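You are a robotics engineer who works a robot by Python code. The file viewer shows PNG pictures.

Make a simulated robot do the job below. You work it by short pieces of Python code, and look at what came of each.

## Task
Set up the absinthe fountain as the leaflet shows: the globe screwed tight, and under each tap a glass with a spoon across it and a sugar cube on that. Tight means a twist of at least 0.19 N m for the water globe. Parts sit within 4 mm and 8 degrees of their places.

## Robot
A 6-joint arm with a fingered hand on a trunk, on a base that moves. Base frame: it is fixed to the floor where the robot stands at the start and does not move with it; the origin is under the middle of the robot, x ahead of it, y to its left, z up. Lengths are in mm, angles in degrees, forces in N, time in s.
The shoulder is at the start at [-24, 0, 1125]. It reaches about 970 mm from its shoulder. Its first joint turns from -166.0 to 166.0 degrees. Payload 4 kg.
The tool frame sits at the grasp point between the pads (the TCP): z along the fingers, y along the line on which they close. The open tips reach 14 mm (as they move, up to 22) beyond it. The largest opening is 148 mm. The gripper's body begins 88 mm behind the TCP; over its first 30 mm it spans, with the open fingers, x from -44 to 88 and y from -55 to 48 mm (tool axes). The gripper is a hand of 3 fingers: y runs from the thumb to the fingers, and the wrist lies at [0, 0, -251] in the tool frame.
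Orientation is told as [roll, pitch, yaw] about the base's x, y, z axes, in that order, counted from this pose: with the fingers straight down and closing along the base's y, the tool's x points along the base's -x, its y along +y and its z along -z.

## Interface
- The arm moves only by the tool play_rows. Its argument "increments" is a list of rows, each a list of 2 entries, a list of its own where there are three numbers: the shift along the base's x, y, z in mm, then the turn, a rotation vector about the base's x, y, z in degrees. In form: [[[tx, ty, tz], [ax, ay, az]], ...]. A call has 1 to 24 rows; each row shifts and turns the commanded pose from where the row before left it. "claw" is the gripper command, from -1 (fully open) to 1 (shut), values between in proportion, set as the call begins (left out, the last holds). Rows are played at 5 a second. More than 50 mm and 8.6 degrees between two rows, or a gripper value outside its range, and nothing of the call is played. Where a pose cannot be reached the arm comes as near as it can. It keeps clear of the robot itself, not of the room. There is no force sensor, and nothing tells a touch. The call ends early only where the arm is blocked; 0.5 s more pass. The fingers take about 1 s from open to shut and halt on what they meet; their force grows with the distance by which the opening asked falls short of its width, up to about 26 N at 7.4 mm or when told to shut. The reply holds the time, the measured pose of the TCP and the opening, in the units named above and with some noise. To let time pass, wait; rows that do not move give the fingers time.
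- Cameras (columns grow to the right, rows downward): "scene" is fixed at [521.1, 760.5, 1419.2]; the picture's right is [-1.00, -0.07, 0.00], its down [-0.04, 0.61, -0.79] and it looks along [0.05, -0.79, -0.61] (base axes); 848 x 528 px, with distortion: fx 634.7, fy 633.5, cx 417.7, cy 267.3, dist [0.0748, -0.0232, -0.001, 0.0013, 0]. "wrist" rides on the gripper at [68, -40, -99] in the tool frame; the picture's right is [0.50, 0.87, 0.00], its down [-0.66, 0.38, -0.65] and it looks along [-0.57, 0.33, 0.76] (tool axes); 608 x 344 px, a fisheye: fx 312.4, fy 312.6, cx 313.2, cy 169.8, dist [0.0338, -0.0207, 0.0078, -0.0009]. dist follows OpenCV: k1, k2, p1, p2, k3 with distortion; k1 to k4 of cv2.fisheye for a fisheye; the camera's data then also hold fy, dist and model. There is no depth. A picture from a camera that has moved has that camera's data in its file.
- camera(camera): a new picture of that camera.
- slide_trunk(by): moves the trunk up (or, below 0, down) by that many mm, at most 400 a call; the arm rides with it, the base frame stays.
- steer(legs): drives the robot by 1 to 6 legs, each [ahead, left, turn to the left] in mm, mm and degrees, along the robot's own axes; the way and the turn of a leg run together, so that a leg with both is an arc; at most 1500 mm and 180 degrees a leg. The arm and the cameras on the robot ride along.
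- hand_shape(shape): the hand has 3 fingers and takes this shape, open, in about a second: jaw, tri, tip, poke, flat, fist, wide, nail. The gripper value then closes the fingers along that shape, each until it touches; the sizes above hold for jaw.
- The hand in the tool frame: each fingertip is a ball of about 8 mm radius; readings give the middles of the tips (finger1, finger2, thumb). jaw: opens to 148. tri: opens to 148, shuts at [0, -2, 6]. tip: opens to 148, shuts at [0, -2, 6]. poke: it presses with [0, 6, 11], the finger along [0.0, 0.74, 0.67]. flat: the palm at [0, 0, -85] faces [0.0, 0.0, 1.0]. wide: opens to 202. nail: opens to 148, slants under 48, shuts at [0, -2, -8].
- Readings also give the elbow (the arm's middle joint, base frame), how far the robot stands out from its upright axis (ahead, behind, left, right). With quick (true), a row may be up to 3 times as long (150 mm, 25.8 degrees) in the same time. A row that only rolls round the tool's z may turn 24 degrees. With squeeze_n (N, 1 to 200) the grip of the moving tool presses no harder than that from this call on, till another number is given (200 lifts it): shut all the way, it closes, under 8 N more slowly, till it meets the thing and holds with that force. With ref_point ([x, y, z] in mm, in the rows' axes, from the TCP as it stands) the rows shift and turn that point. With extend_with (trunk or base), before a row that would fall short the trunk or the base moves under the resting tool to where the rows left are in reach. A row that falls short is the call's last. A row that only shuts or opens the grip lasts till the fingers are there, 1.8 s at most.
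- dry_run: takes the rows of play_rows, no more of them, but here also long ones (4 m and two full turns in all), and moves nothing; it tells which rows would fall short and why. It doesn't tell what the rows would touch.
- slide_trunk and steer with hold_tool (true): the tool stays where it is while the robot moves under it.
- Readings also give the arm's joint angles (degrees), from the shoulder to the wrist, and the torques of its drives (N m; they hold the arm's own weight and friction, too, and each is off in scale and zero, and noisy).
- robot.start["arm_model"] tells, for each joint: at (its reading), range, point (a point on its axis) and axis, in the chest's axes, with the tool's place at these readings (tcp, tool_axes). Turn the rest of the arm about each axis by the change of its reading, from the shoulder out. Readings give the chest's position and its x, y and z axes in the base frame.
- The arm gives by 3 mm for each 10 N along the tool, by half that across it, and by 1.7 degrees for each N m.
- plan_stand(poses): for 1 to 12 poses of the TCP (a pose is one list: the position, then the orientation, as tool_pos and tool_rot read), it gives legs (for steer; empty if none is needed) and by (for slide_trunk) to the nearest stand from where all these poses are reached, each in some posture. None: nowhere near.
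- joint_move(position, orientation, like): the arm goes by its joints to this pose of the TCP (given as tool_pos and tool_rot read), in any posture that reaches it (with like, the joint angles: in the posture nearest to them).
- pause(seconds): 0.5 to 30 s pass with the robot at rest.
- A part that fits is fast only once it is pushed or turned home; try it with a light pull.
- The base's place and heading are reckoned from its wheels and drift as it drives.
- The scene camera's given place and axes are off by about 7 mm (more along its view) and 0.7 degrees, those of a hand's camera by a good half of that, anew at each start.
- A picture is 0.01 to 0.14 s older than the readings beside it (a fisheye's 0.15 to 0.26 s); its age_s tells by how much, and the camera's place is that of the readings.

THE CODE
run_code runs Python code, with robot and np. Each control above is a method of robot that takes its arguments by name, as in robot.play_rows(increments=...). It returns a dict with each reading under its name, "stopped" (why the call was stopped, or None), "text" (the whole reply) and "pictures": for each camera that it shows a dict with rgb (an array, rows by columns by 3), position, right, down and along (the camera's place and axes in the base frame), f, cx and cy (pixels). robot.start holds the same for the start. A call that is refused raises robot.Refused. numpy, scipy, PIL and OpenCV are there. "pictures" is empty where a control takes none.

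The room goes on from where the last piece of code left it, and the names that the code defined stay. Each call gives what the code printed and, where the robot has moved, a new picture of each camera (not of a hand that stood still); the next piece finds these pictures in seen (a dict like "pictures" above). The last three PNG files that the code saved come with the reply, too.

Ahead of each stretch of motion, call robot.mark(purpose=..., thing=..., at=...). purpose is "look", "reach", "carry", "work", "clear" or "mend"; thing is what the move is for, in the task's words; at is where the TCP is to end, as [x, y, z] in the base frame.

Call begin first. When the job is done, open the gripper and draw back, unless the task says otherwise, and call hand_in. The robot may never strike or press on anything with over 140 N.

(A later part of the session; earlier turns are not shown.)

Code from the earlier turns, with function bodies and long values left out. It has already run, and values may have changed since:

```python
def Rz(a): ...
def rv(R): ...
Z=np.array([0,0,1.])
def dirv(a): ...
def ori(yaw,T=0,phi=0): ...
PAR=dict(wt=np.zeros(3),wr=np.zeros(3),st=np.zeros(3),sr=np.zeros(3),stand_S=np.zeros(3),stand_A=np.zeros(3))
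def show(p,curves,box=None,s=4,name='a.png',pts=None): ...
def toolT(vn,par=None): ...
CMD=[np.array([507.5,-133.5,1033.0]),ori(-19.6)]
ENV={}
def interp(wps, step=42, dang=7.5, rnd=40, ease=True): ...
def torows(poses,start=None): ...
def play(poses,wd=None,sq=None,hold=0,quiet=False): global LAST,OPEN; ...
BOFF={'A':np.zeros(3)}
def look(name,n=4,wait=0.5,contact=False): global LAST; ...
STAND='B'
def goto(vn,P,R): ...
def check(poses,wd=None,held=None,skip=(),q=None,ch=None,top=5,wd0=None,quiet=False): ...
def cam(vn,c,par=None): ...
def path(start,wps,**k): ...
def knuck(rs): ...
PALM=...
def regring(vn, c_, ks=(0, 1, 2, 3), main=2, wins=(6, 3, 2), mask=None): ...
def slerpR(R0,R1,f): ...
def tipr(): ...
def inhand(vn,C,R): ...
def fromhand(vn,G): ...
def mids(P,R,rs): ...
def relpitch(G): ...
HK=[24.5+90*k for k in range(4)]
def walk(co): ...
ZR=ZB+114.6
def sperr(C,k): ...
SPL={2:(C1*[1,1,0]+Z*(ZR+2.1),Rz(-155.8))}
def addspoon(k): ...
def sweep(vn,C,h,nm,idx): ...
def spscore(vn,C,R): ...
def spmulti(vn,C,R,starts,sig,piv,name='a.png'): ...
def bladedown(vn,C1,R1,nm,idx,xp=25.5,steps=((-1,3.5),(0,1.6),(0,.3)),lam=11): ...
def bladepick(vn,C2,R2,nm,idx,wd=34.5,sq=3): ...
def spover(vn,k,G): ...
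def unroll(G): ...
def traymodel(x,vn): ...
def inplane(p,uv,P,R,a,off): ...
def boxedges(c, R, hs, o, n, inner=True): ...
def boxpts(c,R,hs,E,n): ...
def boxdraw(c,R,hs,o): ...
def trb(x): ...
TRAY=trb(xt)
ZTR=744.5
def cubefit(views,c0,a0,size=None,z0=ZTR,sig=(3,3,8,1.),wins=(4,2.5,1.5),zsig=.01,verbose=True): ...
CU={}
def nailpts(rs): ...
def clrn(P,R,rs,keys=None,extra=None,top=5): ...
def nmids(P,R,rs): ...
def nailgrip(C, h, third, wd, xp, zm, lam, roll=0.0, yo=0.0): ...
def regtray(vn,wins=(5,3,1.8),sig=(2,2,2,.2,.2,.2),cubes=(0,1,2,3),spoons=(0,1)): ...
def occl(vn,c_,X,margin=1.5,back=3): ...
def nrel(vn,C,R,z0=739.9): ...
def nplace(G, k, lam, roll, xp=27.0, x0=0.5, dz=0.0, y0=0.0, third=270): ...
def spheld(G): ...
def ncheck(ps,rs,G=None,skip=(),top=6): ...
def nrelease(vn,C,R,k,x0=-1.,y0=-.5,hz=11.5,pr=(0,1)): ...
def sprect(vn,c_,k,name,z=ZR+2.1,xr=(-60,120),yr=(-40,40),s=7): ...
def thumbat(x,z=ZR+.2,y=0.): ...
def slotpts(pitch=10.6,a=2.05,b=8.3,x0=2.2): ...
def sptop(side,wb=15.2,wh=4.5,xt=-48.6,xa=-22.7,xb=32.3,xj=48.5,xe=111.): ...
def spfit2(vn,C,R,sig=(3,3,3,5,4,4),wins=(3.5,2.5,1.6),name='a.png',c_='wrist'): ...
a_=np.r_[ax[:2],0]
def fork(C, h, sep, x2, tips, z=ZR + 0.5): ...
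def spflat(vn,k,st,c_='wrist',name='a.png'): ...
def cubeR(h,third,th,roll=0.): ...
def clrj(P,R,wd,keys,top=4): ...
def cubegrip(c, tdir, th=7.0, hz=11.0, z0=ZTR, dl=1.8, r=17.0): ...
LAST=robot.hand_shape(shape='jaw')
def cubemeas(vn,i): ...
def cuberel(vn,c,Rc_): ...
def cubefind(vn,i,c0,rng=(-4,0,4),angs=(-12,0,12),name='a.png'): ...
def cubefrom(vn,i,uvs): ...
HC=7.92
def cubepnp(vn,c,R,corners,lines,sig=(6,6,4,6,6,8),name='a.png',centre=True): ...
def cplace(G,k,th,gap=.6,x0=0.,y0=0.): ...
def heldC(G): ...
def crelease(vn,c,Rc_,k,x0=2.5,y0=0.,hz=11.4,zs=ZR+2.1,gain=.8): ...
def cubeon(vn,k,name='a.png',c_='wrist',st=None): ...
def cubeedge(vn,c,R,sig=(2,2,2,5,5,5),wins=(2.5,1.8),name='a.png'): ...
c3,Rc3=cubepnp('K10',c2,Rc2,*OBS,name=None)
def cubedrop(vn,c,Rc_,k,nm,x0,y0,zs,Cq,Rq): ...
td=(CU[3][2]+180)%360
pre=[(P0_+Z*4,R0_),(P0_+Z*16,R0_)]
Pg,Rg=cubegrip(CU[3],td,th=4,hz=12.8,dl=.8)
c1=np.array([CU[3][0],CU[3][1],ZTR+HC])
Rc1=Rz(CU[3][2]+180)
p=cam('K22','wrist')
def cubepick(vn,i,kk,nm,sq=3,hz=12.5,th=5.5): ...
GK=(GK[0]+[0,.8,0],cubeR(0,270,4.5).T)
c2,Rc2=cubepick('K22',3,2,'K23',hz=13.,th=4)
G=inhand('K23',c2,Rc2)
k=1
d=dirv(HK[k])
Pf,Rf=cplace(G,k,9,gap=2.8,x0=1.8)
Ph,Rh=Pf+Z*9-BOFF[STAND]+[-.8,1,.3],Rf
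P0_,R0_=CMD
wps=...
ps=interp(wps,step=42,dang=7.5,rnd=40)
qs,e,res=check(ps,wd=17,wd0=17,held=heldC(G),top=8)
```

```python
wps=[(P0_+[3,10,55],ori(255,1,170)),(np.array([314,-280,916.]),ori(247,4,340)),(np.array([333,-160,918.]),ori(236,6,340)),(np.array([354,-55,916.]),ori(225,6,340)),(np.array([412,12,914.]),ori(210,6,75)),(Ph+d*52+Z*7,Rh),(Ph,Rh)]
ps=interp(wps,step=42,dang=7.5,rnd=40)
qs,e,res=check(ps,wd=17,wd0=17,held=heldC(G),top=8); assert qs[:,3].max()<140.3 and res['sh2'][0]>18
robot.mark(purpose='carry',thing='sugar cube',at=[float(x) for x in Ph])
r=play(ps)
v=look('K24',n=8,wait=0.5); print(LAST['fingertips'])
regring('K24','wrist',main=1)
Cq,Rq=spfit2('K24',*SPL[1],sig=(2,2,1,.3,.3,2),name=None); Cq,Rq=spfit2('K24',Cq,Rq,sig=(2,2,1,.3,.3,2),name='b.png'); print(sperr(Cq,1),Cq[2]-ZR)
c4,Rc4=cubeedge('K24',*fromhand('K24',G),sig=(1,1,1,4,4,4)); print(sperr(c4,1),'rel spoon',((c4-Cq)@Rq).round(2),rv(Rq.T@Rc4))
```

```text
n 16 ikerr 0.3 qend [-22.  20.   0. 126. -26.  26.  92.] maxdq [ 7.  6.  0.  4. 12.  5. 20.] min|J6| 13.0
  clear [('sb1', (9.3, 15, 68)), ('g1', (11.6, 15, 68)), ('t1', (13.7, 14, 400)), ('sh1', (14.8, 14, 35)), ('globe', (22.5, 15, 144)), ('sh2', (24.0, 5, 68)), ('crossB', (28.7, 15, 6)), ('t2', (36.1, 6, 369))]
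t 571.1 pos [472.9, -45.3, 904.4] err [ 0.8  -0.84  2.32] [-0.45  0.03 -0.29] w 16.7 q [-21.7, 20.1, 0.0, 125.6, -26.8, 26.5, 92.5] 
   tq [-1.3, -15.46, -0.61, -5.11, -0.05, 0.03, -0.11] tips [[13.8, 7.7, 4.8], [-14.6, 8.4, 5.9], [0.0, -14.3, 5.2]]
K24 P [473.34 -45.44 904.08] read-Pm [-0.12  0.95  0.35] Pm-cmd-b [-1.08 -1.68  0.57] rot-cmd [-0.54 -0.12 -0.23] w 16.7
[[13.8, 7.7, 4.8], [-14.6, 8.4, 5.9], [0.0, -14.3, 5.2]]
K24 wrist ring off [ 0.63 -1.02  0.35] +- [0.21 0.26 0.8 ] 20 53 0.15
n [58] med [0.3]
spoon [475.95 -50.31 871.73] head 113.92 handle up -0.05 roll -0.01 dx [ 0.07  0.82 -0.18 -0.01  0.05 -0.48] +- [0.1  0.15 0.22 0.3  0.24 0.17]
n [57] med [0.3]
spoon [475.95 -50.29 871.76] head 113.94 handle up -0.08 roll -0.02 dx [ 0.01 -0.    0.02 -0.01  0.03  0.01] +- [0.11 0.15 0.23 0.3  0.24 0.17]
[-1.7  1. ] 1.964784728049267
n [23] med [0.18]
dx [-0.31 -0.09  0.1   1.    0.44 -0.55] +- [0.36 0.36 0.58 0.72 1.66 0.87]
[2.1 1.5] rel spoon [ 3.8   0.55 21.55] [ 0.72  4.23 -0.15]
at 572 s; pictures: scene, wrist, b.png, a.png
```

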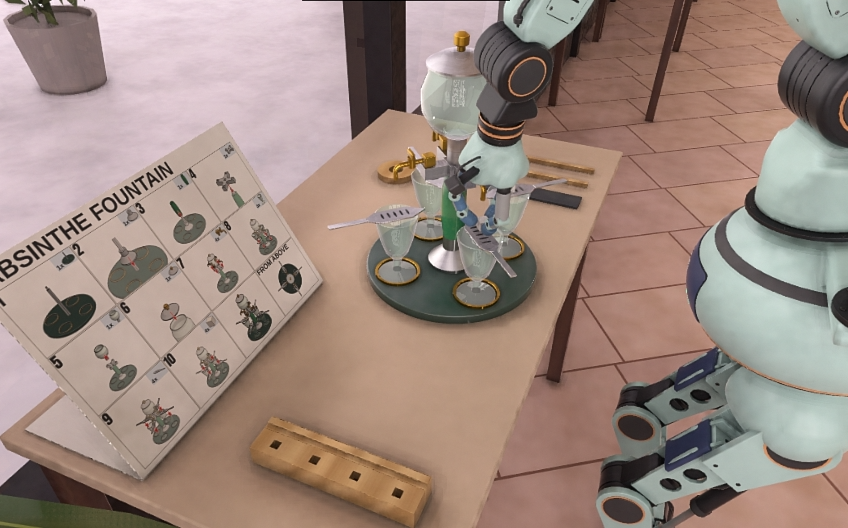

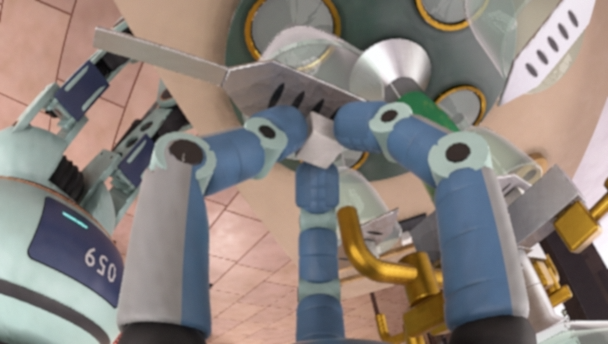

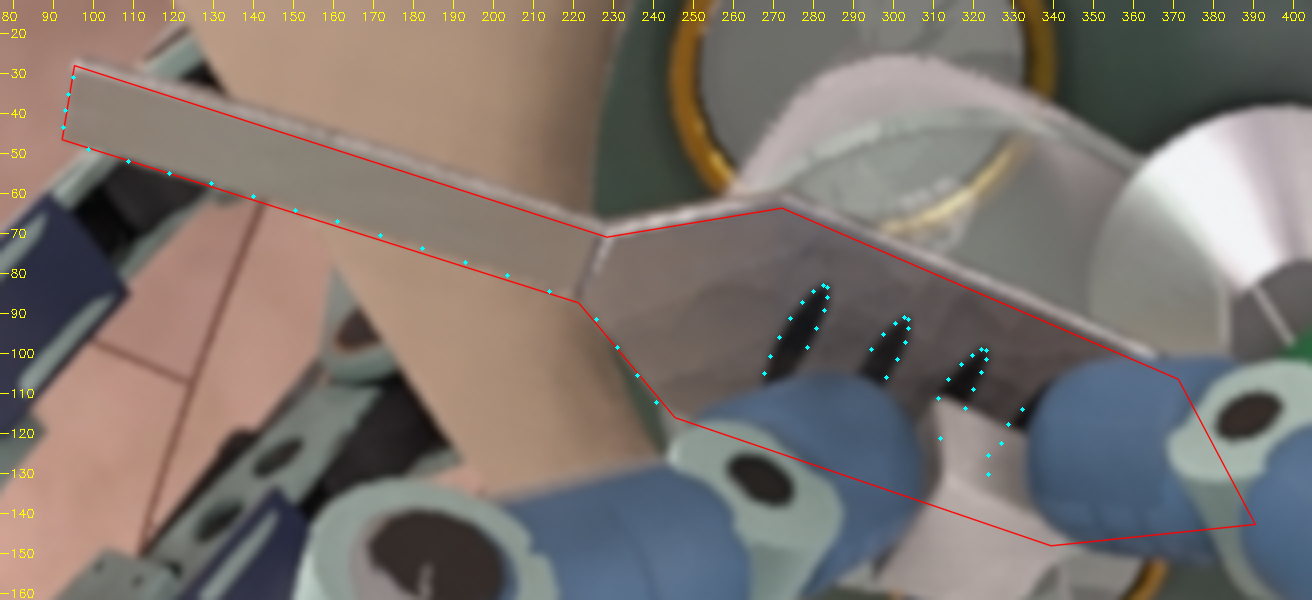

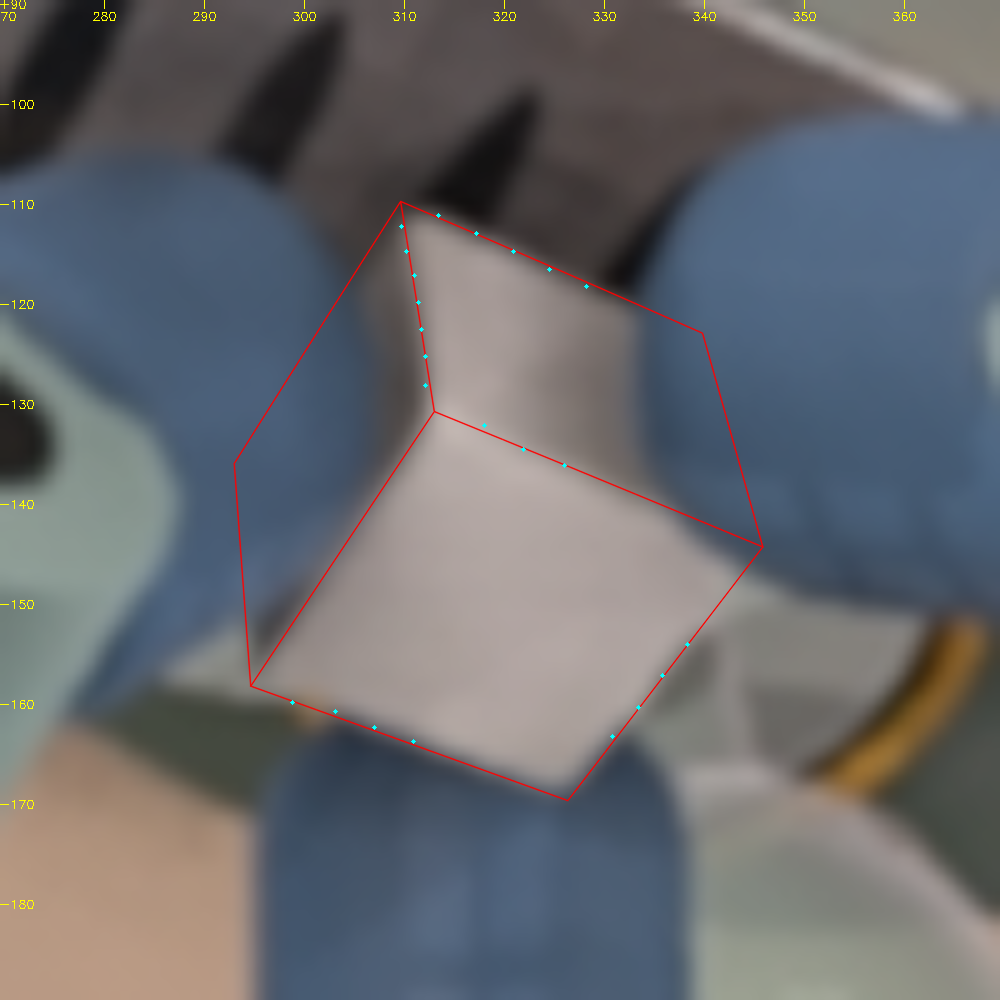

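```python
def cubedown(vn,nm,c,Rc_,Cq,Rq,k,xr=3.8,yr=.1,hz=12.7):
    o=sperr(Cq,k); G_=inhand(vn,c,Rc_)
    Pr,Rr=crelease(vn,c,Rc_,k,x0=o[0]+xr,y0=o[1]+yr,hz=hz,zs=Cq[2],gain=1.)
    robot.mark(purpose='carry',thing='sugar cube',at=[float(x) for x in Pr]); P0_,R0_=CMD
    play([(P0_+(Pr-P0_)*np.array([a,a,b]),slerpR(R0_,Rr,a)) for a,b in((.7,.5),(1,.85),(1,1))])
    look(nm,n=8,wait=0.5); regring(nm,'wrist',main=k)
    Cq,Rq=spfit2(nm,Cq,Rq,sig=(2,2,1,.3,.3,2),name=None); print(sperr(Cq,k))
    c5,Rc5=cubeedge(nm,*fromhand(nm,G_),sig=(.7,.7,.7,3,3,3)); print('rel spoon',((c5-Cq)@Rq).round(2),rv(Rq.T@Rc5))
    Pn,Rn=toolT(nm); print('thumb over spoon',[(mids(Pn,Rn,[r_]*3)[2,2]-Cq[2]).round(1) for r_ in (15.6,20.5)],clrj(Pn,Rn,26,('t%d'%k,))); return Cq,Rq
Cq,Rq=cubedown('K24','K25',c4,Rc4,Cq,Rq,1)
```

```text
shift [  0.38   0.15 -10.65] turn 0.7 gap 2.3
t 572.4 pos [475.3, -46.1, 894.1] err [ 2.85 -1.77  2.67] [-0.54 -0.02 -0.38] w 16.1 q [-21.8, 21.6, 0.0, 125.6, -28.6, 25.0, 94.0] 
   tq [-0.64, -15.42, -0.36, -5.05, -0.1, 0.08, -0.06] tips [[15.0, 8.3, 5.9], [-14.6, 8.4, 5.9], [0.0, -14.3, 5.2]]
K25 P [474.67 -44.64 893.4 ] read-Pm [0.44 0.36 0.25] Pm-cmd-b [ 0.31 -0.74  0.52] rot-cmd [-0.6  -0.08 -0.39] w 16.5
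K25 wrist ring off [ 0.53 -0.54  0.08] +- [0.18 0.23 0.69] 23 69 0.15
n [32] med [0.34]
spoon [475.94 -50.21 871.4 ] head 114.04 handle up -0.02 roll -0.11 dx [ 0.08  0.02 -0.34 -0.08 -0.06  0.1 ] +- [0.13 0.2  0.23 0.29 0.25 0.23]
[-1.6  1. ]
n [22] med [0.11]
dx [-0.11 -0.01 -0.02  2.1   0.51  0.74] +- [0.28 0.27 0.49 0.57 1.38 0.8 ]
rel spoon [ 4.31 -1.1  10.94] [2.98 4.85 0.95]
thumb over spoon [np.float64(13.6), np.float64(12.7)] [(7.8, 't1', [7.0, 43.0, -86.0])]
at 573 s; pictures: scene, wrist, a.png
```

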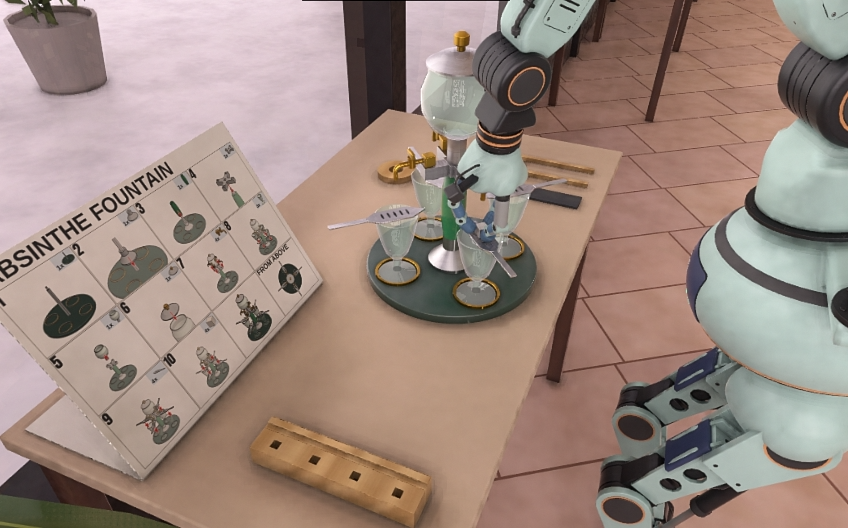

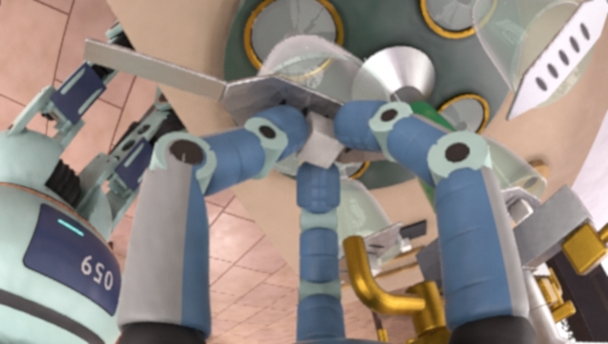

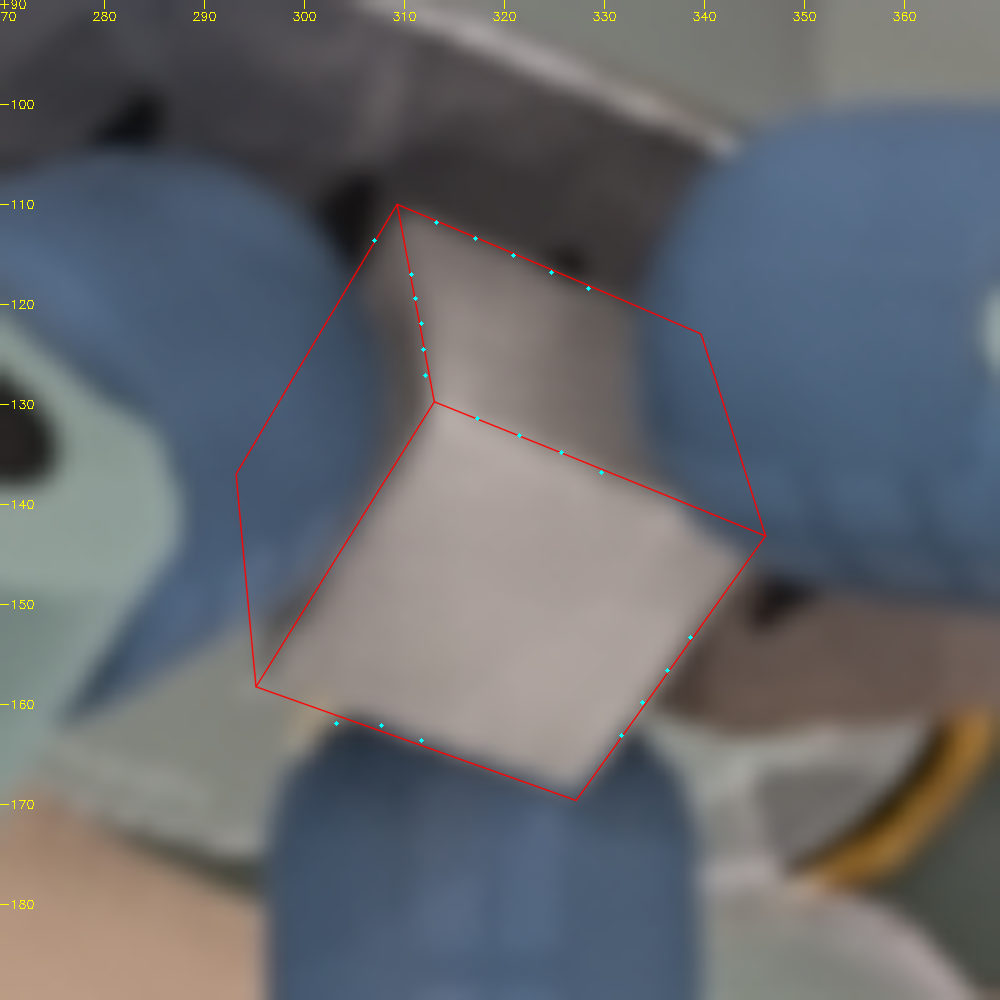

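```python
def cubeletgo(nm,Cq,Rq,k):
    P0_,R0_=CMD
    robot.mark(purpose='clear',thing='sugar cube',at=[float(x) for x in P0_+Z*19])
    play([tuple(CMD)],wd=26,quiet=True); print(LAST['fingertips'],LAST['clock'])
    play([(P0_+Z*z_,R0_) for z_ in (3,10,16,19)])
    look(nm,n=10,wait=0.5); regring(nm,'wrist',main=k); regring(nm,'scene',main=k)
    Cq,Rq=spfit2(nm,Cq,Rq,sig=(2,2,1,.3,.3,2),name=None); print('spoon off',sperr(Cq,k),Cq[2]-ZR)
    cubeon(nm,k)
    x,bx,uv=cubefit([(nm,'wrist',1)],ENV['su%d'%k][1][:2],HK[k],size=15.75,z0=Cq[2],wins=(2.5,1.8,1.5)); print('rel spoon',((bx[0]-Cq)@Rq).round(2),x[2]-HK[k]); return Cq,Rq
Cq,Rq=cubeletgo('K26',Cq,Rq,1)
```

```text
[[17.4, 9.8, 6.3], [-18.0, 10.8, 5.7], [0.0, -19.9, 5.6]] 573.9
t 575.0 pos [473.9, -46.2, 910.9] err [ 1.45 -1.87  0.47] [-0.5  -0.11 -0.38] w 25.5 q [-21.9, 19.0, 0.0, 125.5, -26.1, 27.4, 91.4] 
   tq [-1.14, -14.15, -0.06, -5.59, 0.01, 0.13, -0.14] tips [[17.4, 9.8, 6.3], [-18.0, 10.8, 5.7], [-0.2, -21.5, 5.7]]
K26 P [474.19 -46.01 911.11] read-Pm [-0.08  0.52 -0.11] Pm-cmd-b [-0.38 -2.7  -1.31] rot-cmd [-0.56 -0.06 -0.42] w 25.5
K26 wrist ring off [ 0.76 -0.26  0.14] +- [0.2  0.28 0.67] 22 70 0.19
K26 scene ring off [ 0.51  0.72 -0.02] +- [0.21 0.44 0.29] 68 204 0.12
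n [60] med [0.22]
spoon [476.21 -50.37 871.43] head 114.12 handle up -0.06 roll -0.13 dx [-0.25 -0.16  0.01 -0.02  0.04  0.08] +- [0.1  0.15 0.22 0.29 0.23 0.16]
spoon off [-1.9  0.8] 1.6287714116126608
cube on 1 off [1. 1.] turn 3.7 score 26.2
n [35] med [0.3]
rel spoon [2.63 0.47 7.88] 3.6697861160423315
at 576 s; pictures: scene, wrist, a.png
```

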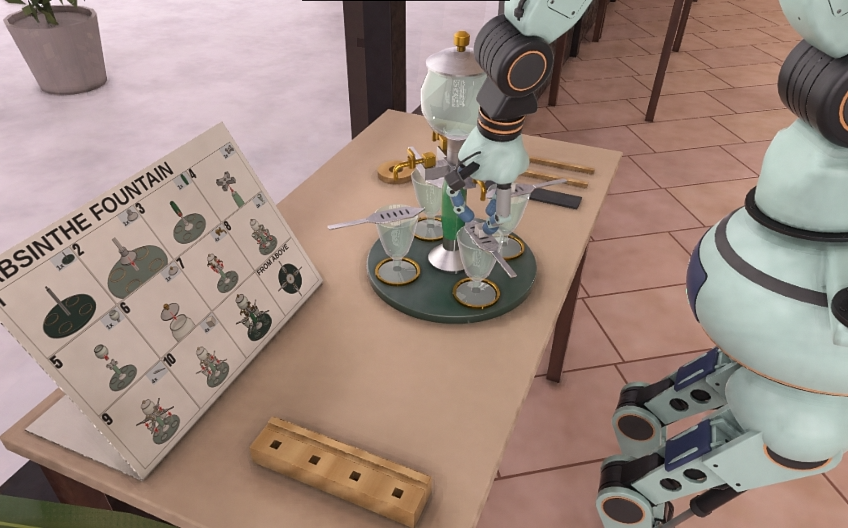

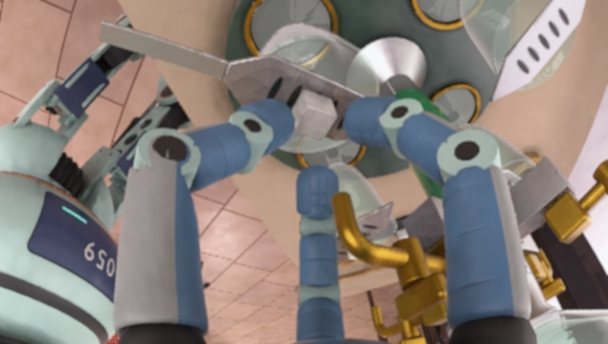

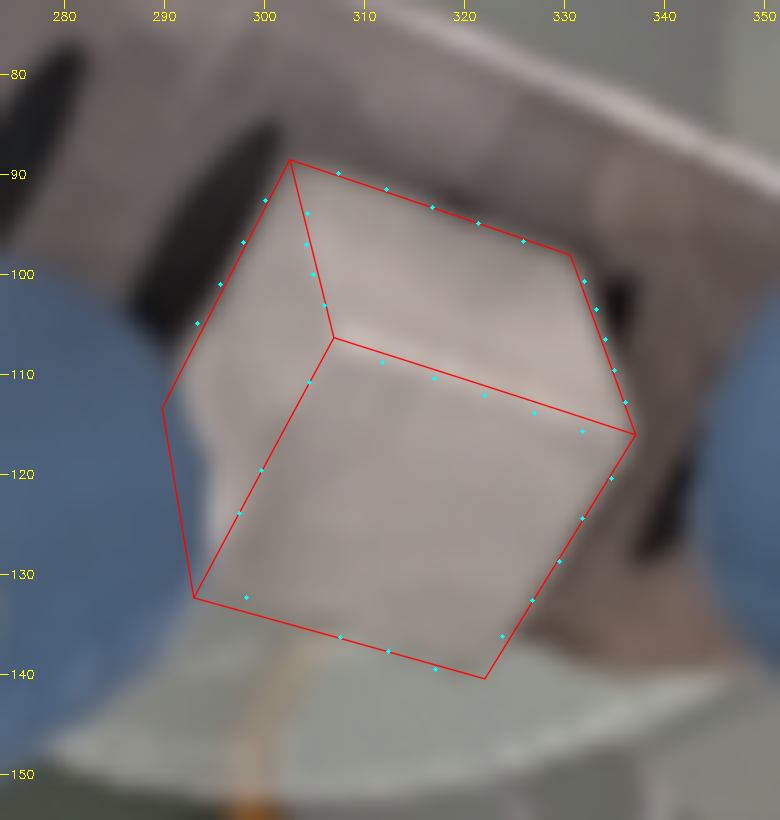

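```python
td=(CU[0][2]+90)%360
Pg,Rg=cubegrip(CU[0],td,th=5,hz=12.8,dl=.8); Ph,Rh=Pg+Z*19-BOFF[STAND]+[.8,1.3,-.3],Rg
P0_,R0_=CMD; d=dirv(HK[1])
wps=[(P0_+d*50+Z*3,R0_),(np.array([408,10,916.]),ori(207,6,70)),(np.array([350,-60,917.]),ori(207,6,340)),(np.array([326,-190,917.]),ori(200,5,340)),(np.array([335,-290,905.]),ori(186,3,20)),(Ph+[-12,20,40],Rh),(Ph,Rh)]
ps=interp(wps,step=46,dang=7.8,rnd=38)
qs,e,res=check(ps,wd=30,wd0=26,held=np.vstack([PALM,knuck([23]*3)]),top=9); print(np.c_[np.array([p_[0] for p_ in ps]),qs[1:]].round(0))
```

```text
n 15 ikerr 0.1 qend [28. 47.  0. 96. -2. 28. 65.] maxdq [ 9.  6.  0.  7.  9.  1. 16.] min|J6| 27.0
  clear [('cu0', (12.7, 14, 11)), ('su1', (16.5, 0, 23)), ('t1', (18.5, 0, 398)), ('tray', (20.5, 14, 35)), ('sh1', (20.9, 0, 35)), ('sb1', (22.3, 0, 35)), ('sh2', (22.4, 8, 35)), ('t2', (25.4, 6, 3)), ('table', (25.6, 14, 35))]
[[ 462.  -22.  912.  -25.   18.    0.  127.  -26.   27.   94.]
 [ 433.    5.  915.  -29.   16.    0.  130.  -23.   29.   94.]
 [ 396.   -5.  916.  -26.   13.    0.  134.  -14.   30.   81.]
 [ 367.  -40.  917.  -17.   11.    0.  138.   -5.   29.   65.]
 [ 348.  -78.  917.   -8.   10.    0.  139.   -0.   29.   52.]
 [ 339. -122.  917.    0.   10.    0.  139.    0.   29.   46.]
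 [ 331. -166.  917.    8.   11.    0.  138.    1.   29.   40.]
 [ 328. -210.  914.   15.   13.    0.  135.    1.   29.   37.]
 [ 332. -255.  909.   20.   16.    0.  130.    1.   29.   39.]
 [ 340. -296.  898.   24.   20.    0.  125.    1.   28.   42.]
 [ 355. -332.  877.   25.   26.    0.  120.    0.   28.   48.]
 [ 372. -366.  854.   26.   32.    0.  113.   -1.   27.   55.]
 [ 388. -401.  831.   27.   38.    0.  106.   -2.   28.   62.]
 [ 402. -427.  799.   28.   44.    0.   99.   -2.   28.   65.]
 [ 407. -436.  782.   28.   47.    0.   96.   -2.   28.   65.]]
at 576 s; pictures: none, as the robot has not moved
```

```python
robot.mark(purpose='reach',thing='sugar cube',at=[float(x) for x in Ph])
play(ps,wd=30,sq=20)
v=look('K27',n=8,wait=0.5); print(LAST['fingertips'])
regtray('K27',spoons=(),cubes=(0,)); cubefind('K27',0,CU[0][:3],rng=(0,),angs=(0,),name=None)
c1=np.array([CU[0][0],CU[0][1],ZTR+HC]); Rc1=Rz(CU[0][2]+90); cuberel('K27',c1,Rc1)
p=cam('K27','wrist'); show(p,boxdraw(c1,Rc1,np.full(3,7.92),p['position'])+boxdraw(*TRAY,p['position']),box=[200,0,440,240],s=4)
regring('K27','scene',main=1); sprect('K27','scene',1,'b.png');
```

```text
t 578.9 pos [408.8, -434.1, 784.3] err [1.63 1.41 2.44] [-0.2   0.61 -0.21] w 29.6 q [27.7, 47.3, 0.0, 96.0, -3.0, 28.0, 66.4] 
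   tq [0.55, -21.37, -0.33, -5.38, -0.02, 0.0, -0.06] tips [[20.2, 11.5, 5.9], [-19.7, 11.1, 6.0], [-1.2, -22.7, 6.1]]
K27 P [ 408.97 -434.89  783.9 ] read-Pm [0.02 0.91 0.21] Pm-cmd-b [-0.29  0.6   0.63] rot-cmd [-0.32  0.36 -0.19] w 29.6
[[20.2, 11.5, 5.9], [-19.7, 11.1, 6.0], [-1.2, -22.7, 6.1]]
n [92] med [0.23]
K27 view off [-0.28 -0.59  0.58  0.02  0.26 -0.04] +- [0.16 0.14 0.25 0.18 0.14 0.07]
cube 0 [ 408.15 -436.54  -19.79   15.85  744.5 ] score 31.9
middles from cube centre [[-10.2, -19.5, 27.1], [-9.1, 20.4, 27.3], [24.2, 1.3, 23.8]] nominal [[-10.4, -19.4, 27.0], [-9.3, 20.3, 27.3], [24.2, 0.1, 23.9]]
K27 scene ring off [ 0.48  0.61 -0.01] +- [0.22 0.44 0.29] 68 202 0.13
at 579 s; pictures: scene, wrist, a.png, b.png
```

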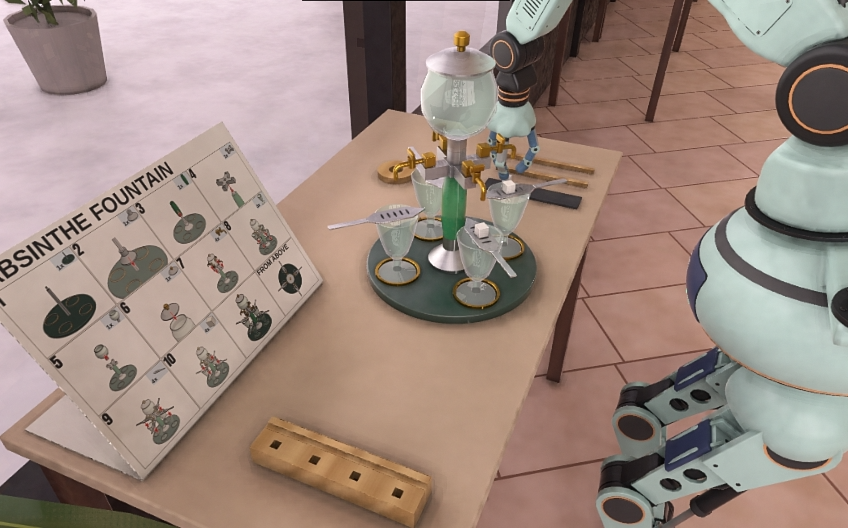

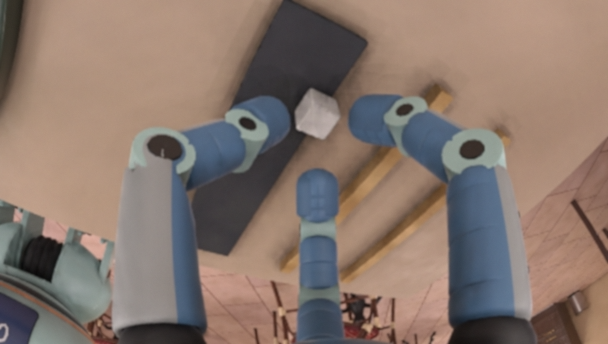

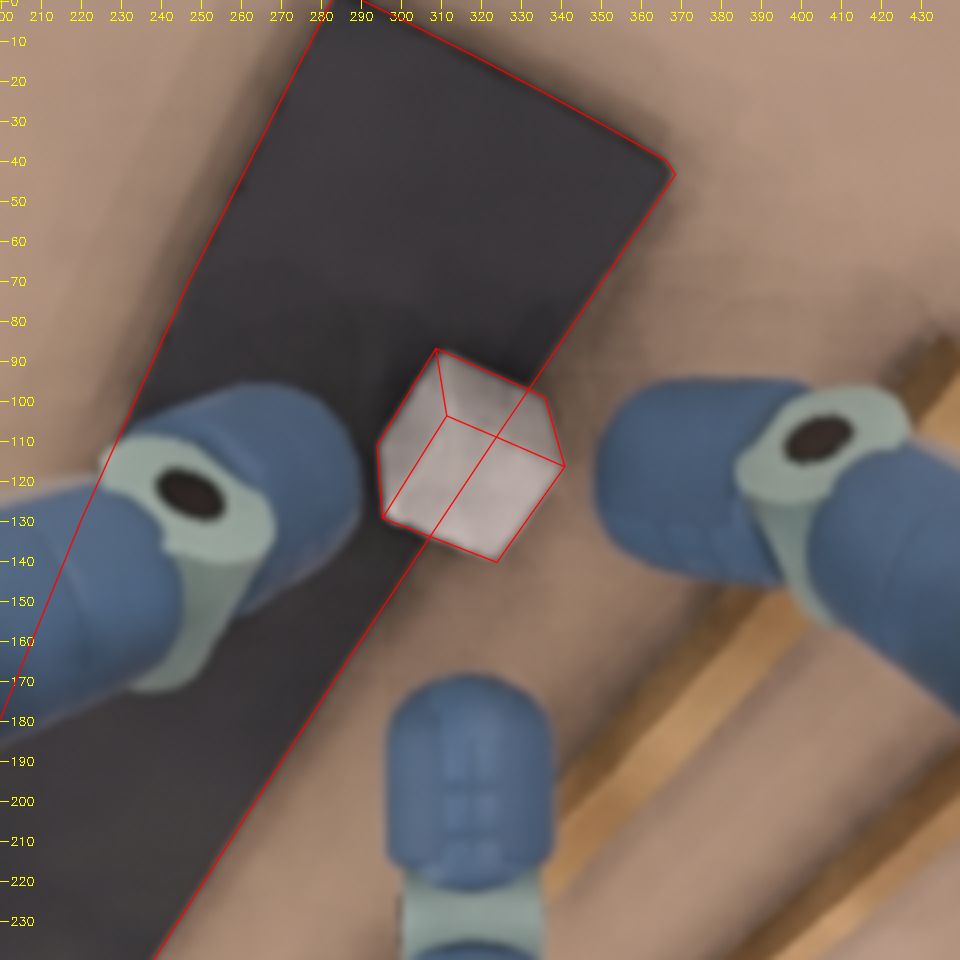

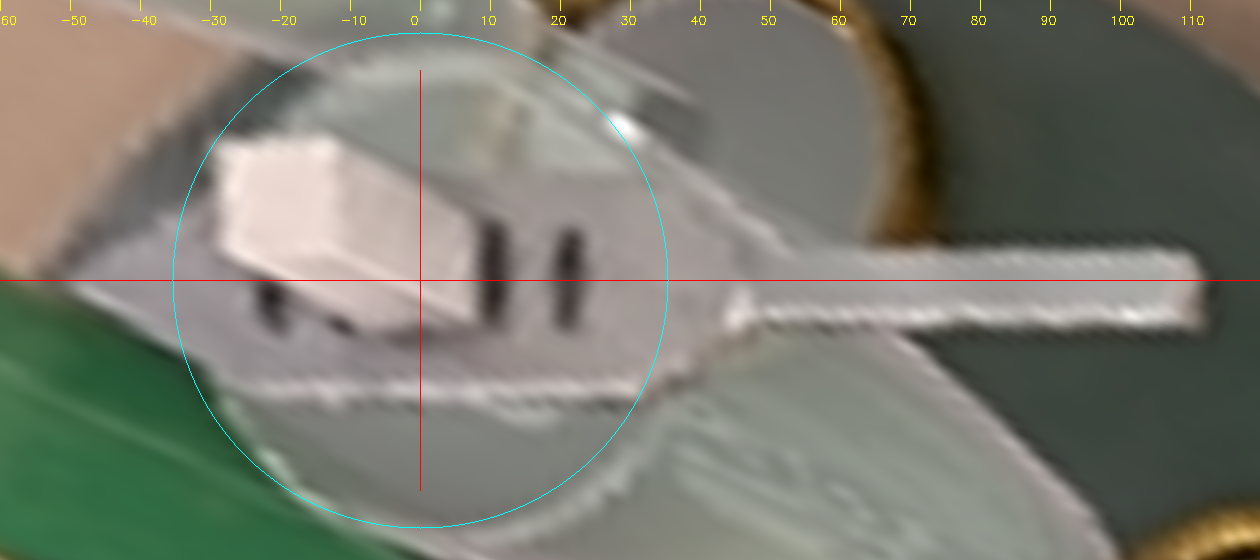

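```python
GK=(GK[0],cubeR(0,270,5.).T)
c2,Rc2=cubepick('K27',0,1,'K28',hz=12.8,th=5)
```

```text
t 580.4 pos [407.3, -438.0, 763.8] err [ 0.51 -0.05  1.66] [-0.56  0.49 -0.16] w 29.6 q [28.1, 49.8, 0.0, 95.2, -2.2, 25.7, 64.4] 
   tq [1.21, -21.9, -0.17, -5.41, 0.09, -0.05, -0.11] tips [[20.2, 11.5, 5.9], [-19.7, 11.1, 6.0], [-1.2, -22.7, 6.1]]
[[20.2, 11.5, 5.9], [-19.7, 11.1, 6.0], [-1.2, -22.7, 6.1]]
t 581.2 pos [408.5, -438.9, 764.4] err [ 1.71 -0.95  2.26] [-0.56  0.49 -0.16] w 16.0 q [28.1, 49.9, 0.0, 95.2, -2.2, 25.6, 64.4] 
   tq [0.86, -21.3, -0.46, -5.57, 0.0, 0.02, -0.16] tips [[14.2, 7.1, 6.7], [-14.9, 7.2, 6.0], [-0.4, -14.8, 6.0]]
[[14.2, 7.1, 6.7], [-14.9, 7.2, 6.0], [-0.4, -14.8, 6.0]]
K28 P [ 409.31 -438.99  786.24] read-Pm [-0.13  0.53  0.24] Pm-cmd-b [ 0.74 -1.78  0.72] rot-cmd [-0.65  0.49 -0.22] w 15.9
[[14.2, 7.1, 6.7], [-14.9, 7.2, 6.0], [-0.2, -15.5, 4.9]]
n [25] med [0.14]
dx [ 0.45  0.83 -0.05  0.66 -1.31 -2.26] +- [0.47 0.46 0.79 0.7  1.19 0.96]
n [25] med [0.1]
dx [-0.03  0.02 -0.04  0.04  0.08  0.11] +- [0.49 0.43 0.77 0.7  1.15 0.96]
middles from cube centre [[-6.3, -15.3, 6.8], [-7.4, 13.8, 7.2], [15.8, -0.1, 6.0]] nominal [[-7.0, -14.9, 7.6], [-8.4, 13.2, 7.3], [15.7, -0.3, 4.9]]
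at 583 s; pictures: scene, wrist, a.png
```

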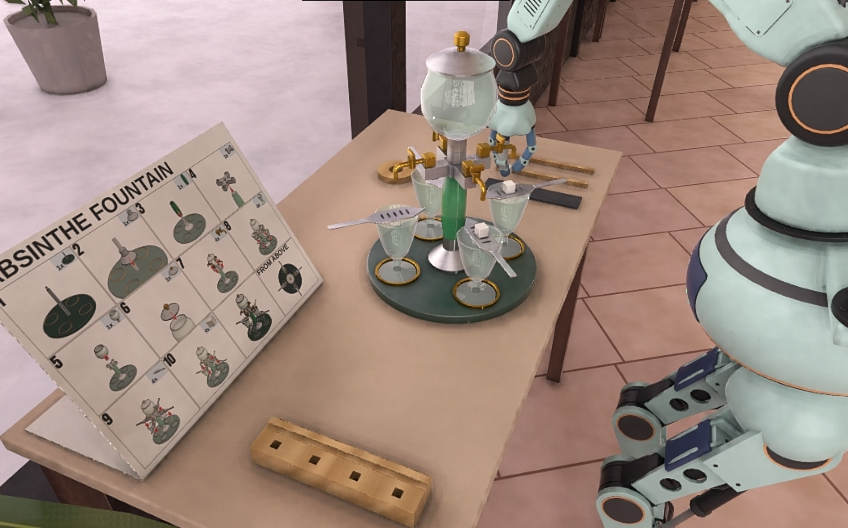

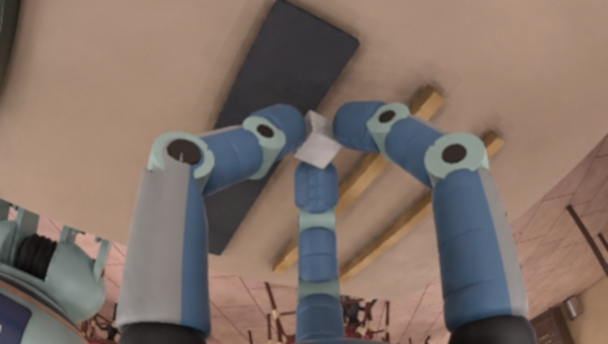

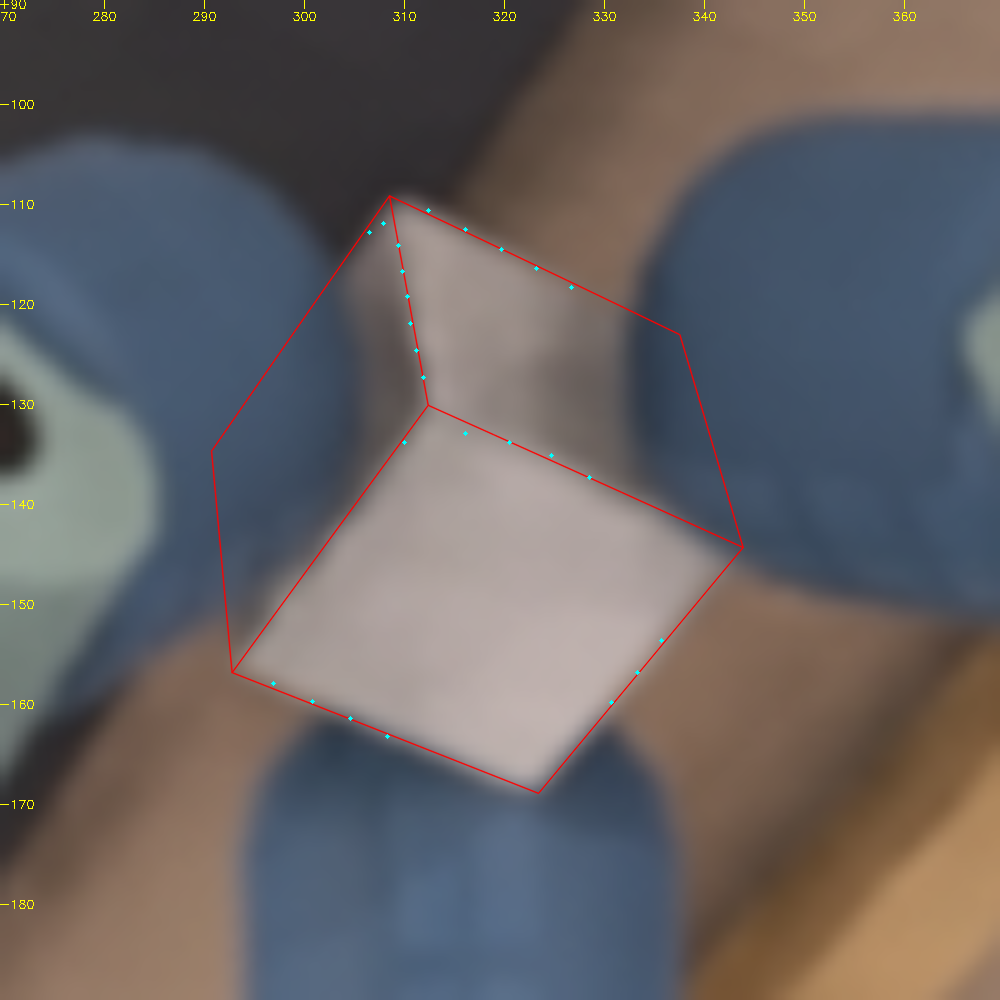

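```python
G=inhand('K28',c2,Rc2); ENV.pop('cu0'); k=0; d=dirv(HK[k])
Pf,Rf=cplace(G,k,9.5,gap=2.3,x0=2.8); print(Pf,clrj(Pf,Rf,26,('t0','globe','sb0'),3))
Ph,Rh=Pf+Z*9-BOFF[STAND]+[0,1,.3],Rf; P0_,R0_=CMD
wps=[(P0_+[10,5,45],ori(158,4,70)),(a_+dirv(-80)*255+Z*915,ori(146,0,0)),(a_+dirv(-48)*210+Z*932,ori(136,0,0)),(a_+dirv(-10)*190+Z*932,ori(124,3,20)),(a_+dirv(20)*165+Z*914,slerpR(ori(118,6,24),Rh,.6)),(Ph+d*25+Z*3,Rh),(Ph,Rh)]
ps=interp(wps,step=42,dang=7.5,rnd=40)
qs,e,res=check(ps,wd=16,wd0=16,held=heldC(G),top=9); print(np.c_[np.array([p_[0] for p_ in ps]),qs[1:]].round(0))
print(robot.dry_run(increments=torows(ps))['text'][:300])
```

```text
[613.09 -95.89 895.11] [(3.0, 'sb0', [-0.0, -23.0, 6.0]), (9.3, 't0', [-7.0, 43.0, -86.0]), (24.7, 'globe', [0.0, 48.0, -118.0])]
n 17 ikerr 0.0 qend [-14.  41.   0.  83.  -8.  58. 153.] maxdq [ 4.  4.  0. 10.  2.  5.  8.] min|J6| 28.0
  clear [('sb0', (8.8, 16, 68)), ('g0', (11.1, 16, 68)), ('t0', (12.7, 15, 400)), ('sh0', (15.9, 15, 35)), ('globe', (22.5, 16, 144)), ('crossA', (28.9, 16, 6)), ('sh3', (33.0, 6, 68)), ('tray', (39.3, 0, 68)), ('lid', (43.3, 11, 505))]
[[ 412. -436.  806.   28.   45.    0.   96.   -0.   30.   63.]
 [ 431. -429.  837.   27.   42.    0.   94.    0.   35.   67.]
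 [ 465. -419.  857.   24.   42.    0.   90.    1.   40.   72.]
 [ 498. -409.  877.   21.   42.    0.   85.    2.   46.   77.]
 [ 532. -399.  897.   19.   43.    0.   79.    2.   51.   82.]
 [ 565. -384.  913.   16.   44.    0.   73.    3.   55.   87.]
 [ 594. -359.  921.   13.   45.    0.   70.    2.   58.   94.]
 [ 623. -330.  926.    9.   46.    0.   66.    1.   60.  101.]
 [ 649. -301.  930.    6.   47.    0.   63.    1.   62.  107.]
 [ 669. -266.  932.    2.   48.    0.   60.   -0.   64.  115.]
 [ 684. -228.  932.   -2.   49.    0.   59.   -1.   66.  123.]
 [ 696. -190.  931.   -5.   50.    0.   57.   -2.   68.  131.]
 [ 696. -153.  928.   -9.   50.    0.   58.   -4.   68.  138.]
 [ 684. -115.  920.  -13.   49.    0.   62.   -5.   67.  146.]
 [ 665.  -86.  913.  -15.   47.    0.   68.   -7.   65.  152.]
 [ 628.  -88.  905.  -15.   43.    0.   78.   -8.   60.  153.]
 [ 611.  -95.  903.  -14.   41.    0.   83.   -8.   58.  153.]]
every row is in reach
fingertips at the last pose, as now bent (base frame): [[613.0, -112.0, 900.0], [600.0, -86.0, 900.0], [626.0, -90.0, 897.0]]
at 583 s; pictures: scene, wrist
```

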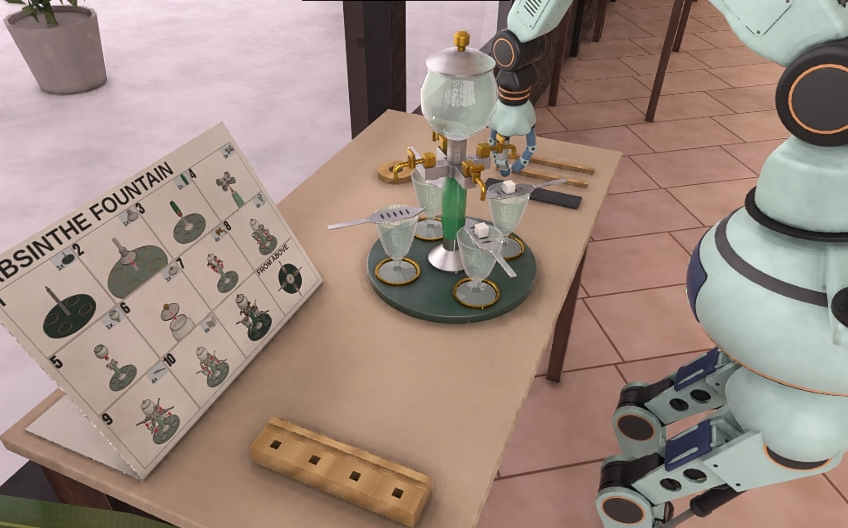

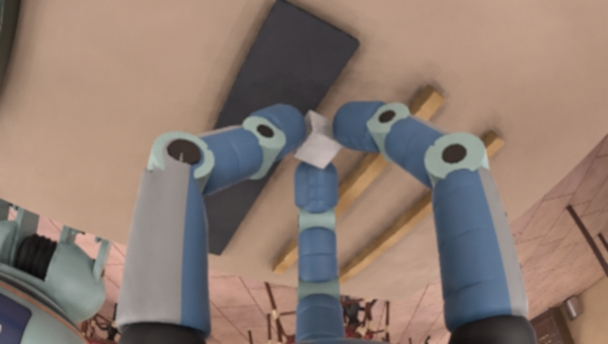

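```python
wps=[(P0_+[10,5,45],ori(158,4,70)),(a_+dirv(-80)*255+Z*915,ori(146,0,0)),(a_+dirv(-48)*210+Z*932,ori(136,0,0)),(a_+dirv(-10)*190+Z*932,ori(124,3,20)),(a_+dirv(23)*172+Z*914,slerpR(ori(118,6,24),Rh,.6)),(Ph+d*30+Z*4,Rh),(Ph,Rh)]
ps=interp(wps,step=40,dang=7.5,rnd=35)
qs,e,res=check(ps,wd=16,wd0=16,held=heldC(G),top=5); assert res['t0'][0]>10
robot.mark(purpose='carry',thing='sugar cube',at=[float(x) for x in Ph])
r=play(ps)
v=look('K29',n=8,wait=0.5); print(LAST['fingertips'])
regring('K29','wrist',main=0)
Cq,Rq=spfit2('K29',*SPL[0],sig=(2,2,1,.3,.3,2),name=None); Cq,Rq=spfit2('K29',Cq,Rq,sig=(2,2,1,.3,.3,2),name='b.png'); print(sperr(Cq,0),Cq[2]-ZR)
c4,Rc4=cubeedge('K29',*fromhand('K29',G),sig=(1,1,1,4,4,4)); print(sperr(c4,0),'rel spoon',((c4-Cq)@Rq).round(2),rv(Rq.T@Rc4))
```

```text
n 18 ikerr 0.0 qend [-14.  41.   0.  83.  -8.  58. 153.] maxdq [ 4.  4.  0. 10.  2.  5.  8.] min|J6| 28.0
  clear [('sb0', (8.8, 17, 68)), ('g0', (11.1, 17, 68)), ('t0', (12.3, 16, 400)), ('sh0', (16.2, 16, 35)), ('globe', (22.5, 17, 144))]
t 586.9 pos [614.2, -97.1, 904.1] err [ 3.11 -2.01  1.29] [ 0.    0.45 -0.46] w 15.0 q [-14.3, 41.0, 0.0, 81.8, -8.0, 58.6, 153.2] 
   tq [-0.84, -21.16, -0.28, -7.6, -0.04, 0.25, -0.12] tips [[10.5, 7.8, 5.2], [-12.9, 4.9, 5.4], [-0.4, -14.1, 4.2]]
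K29 P [614.03 -96.01 904.24] read-Pm [ 0.17 -0.61 -0.37] Pm-cmd-b [ 1.34 -1.6  -0.24] rot-cmd [-0.    0.5  -0.46] w 15.7
[[10.5, 7.8, 5.2], [-12.9, 4.9, 5.4], [-0.4, -14.1, 4.2]]
K29 wrist ring off [ 1.97 -1.99  2.45] +- [0.3  0.21 0.8 ] 29 52 0.25
n [46] med [0.17]
spoon [608.27 -96.04 873.37] head 24.02 handle up -0.09 roll 0.27 dx [ 0.84  1.61  1.46  0.02  0.02 -0.05] +- [0.11 0.15 0.24 0.3  0.26 0.17]
n [46] med [0.16]
spoon [608.33 -96.08 873.58] head 24.03 handle up -0.17 roll 0.3 dx [ 0.04 -0.05  0.18  0.04  0.09  0.01] +- [0.11 0.15 0.24 0.3  0.25 0.17]
[0.1 0.9] 3.7771236360023295
n [10] med [0.14]
dx [0.26 0.16 0.48 0.69 0.06 0.75] +- [0.58 0.45 0.8  0.92 3.15 2.44]
[ 4.7 -1.3] rel spoon [ 4.56 -2.09 21.15] [1.16 3.62 0.8 ]
at 587 s; pictures: scene, wrist, b.png, a.png
```

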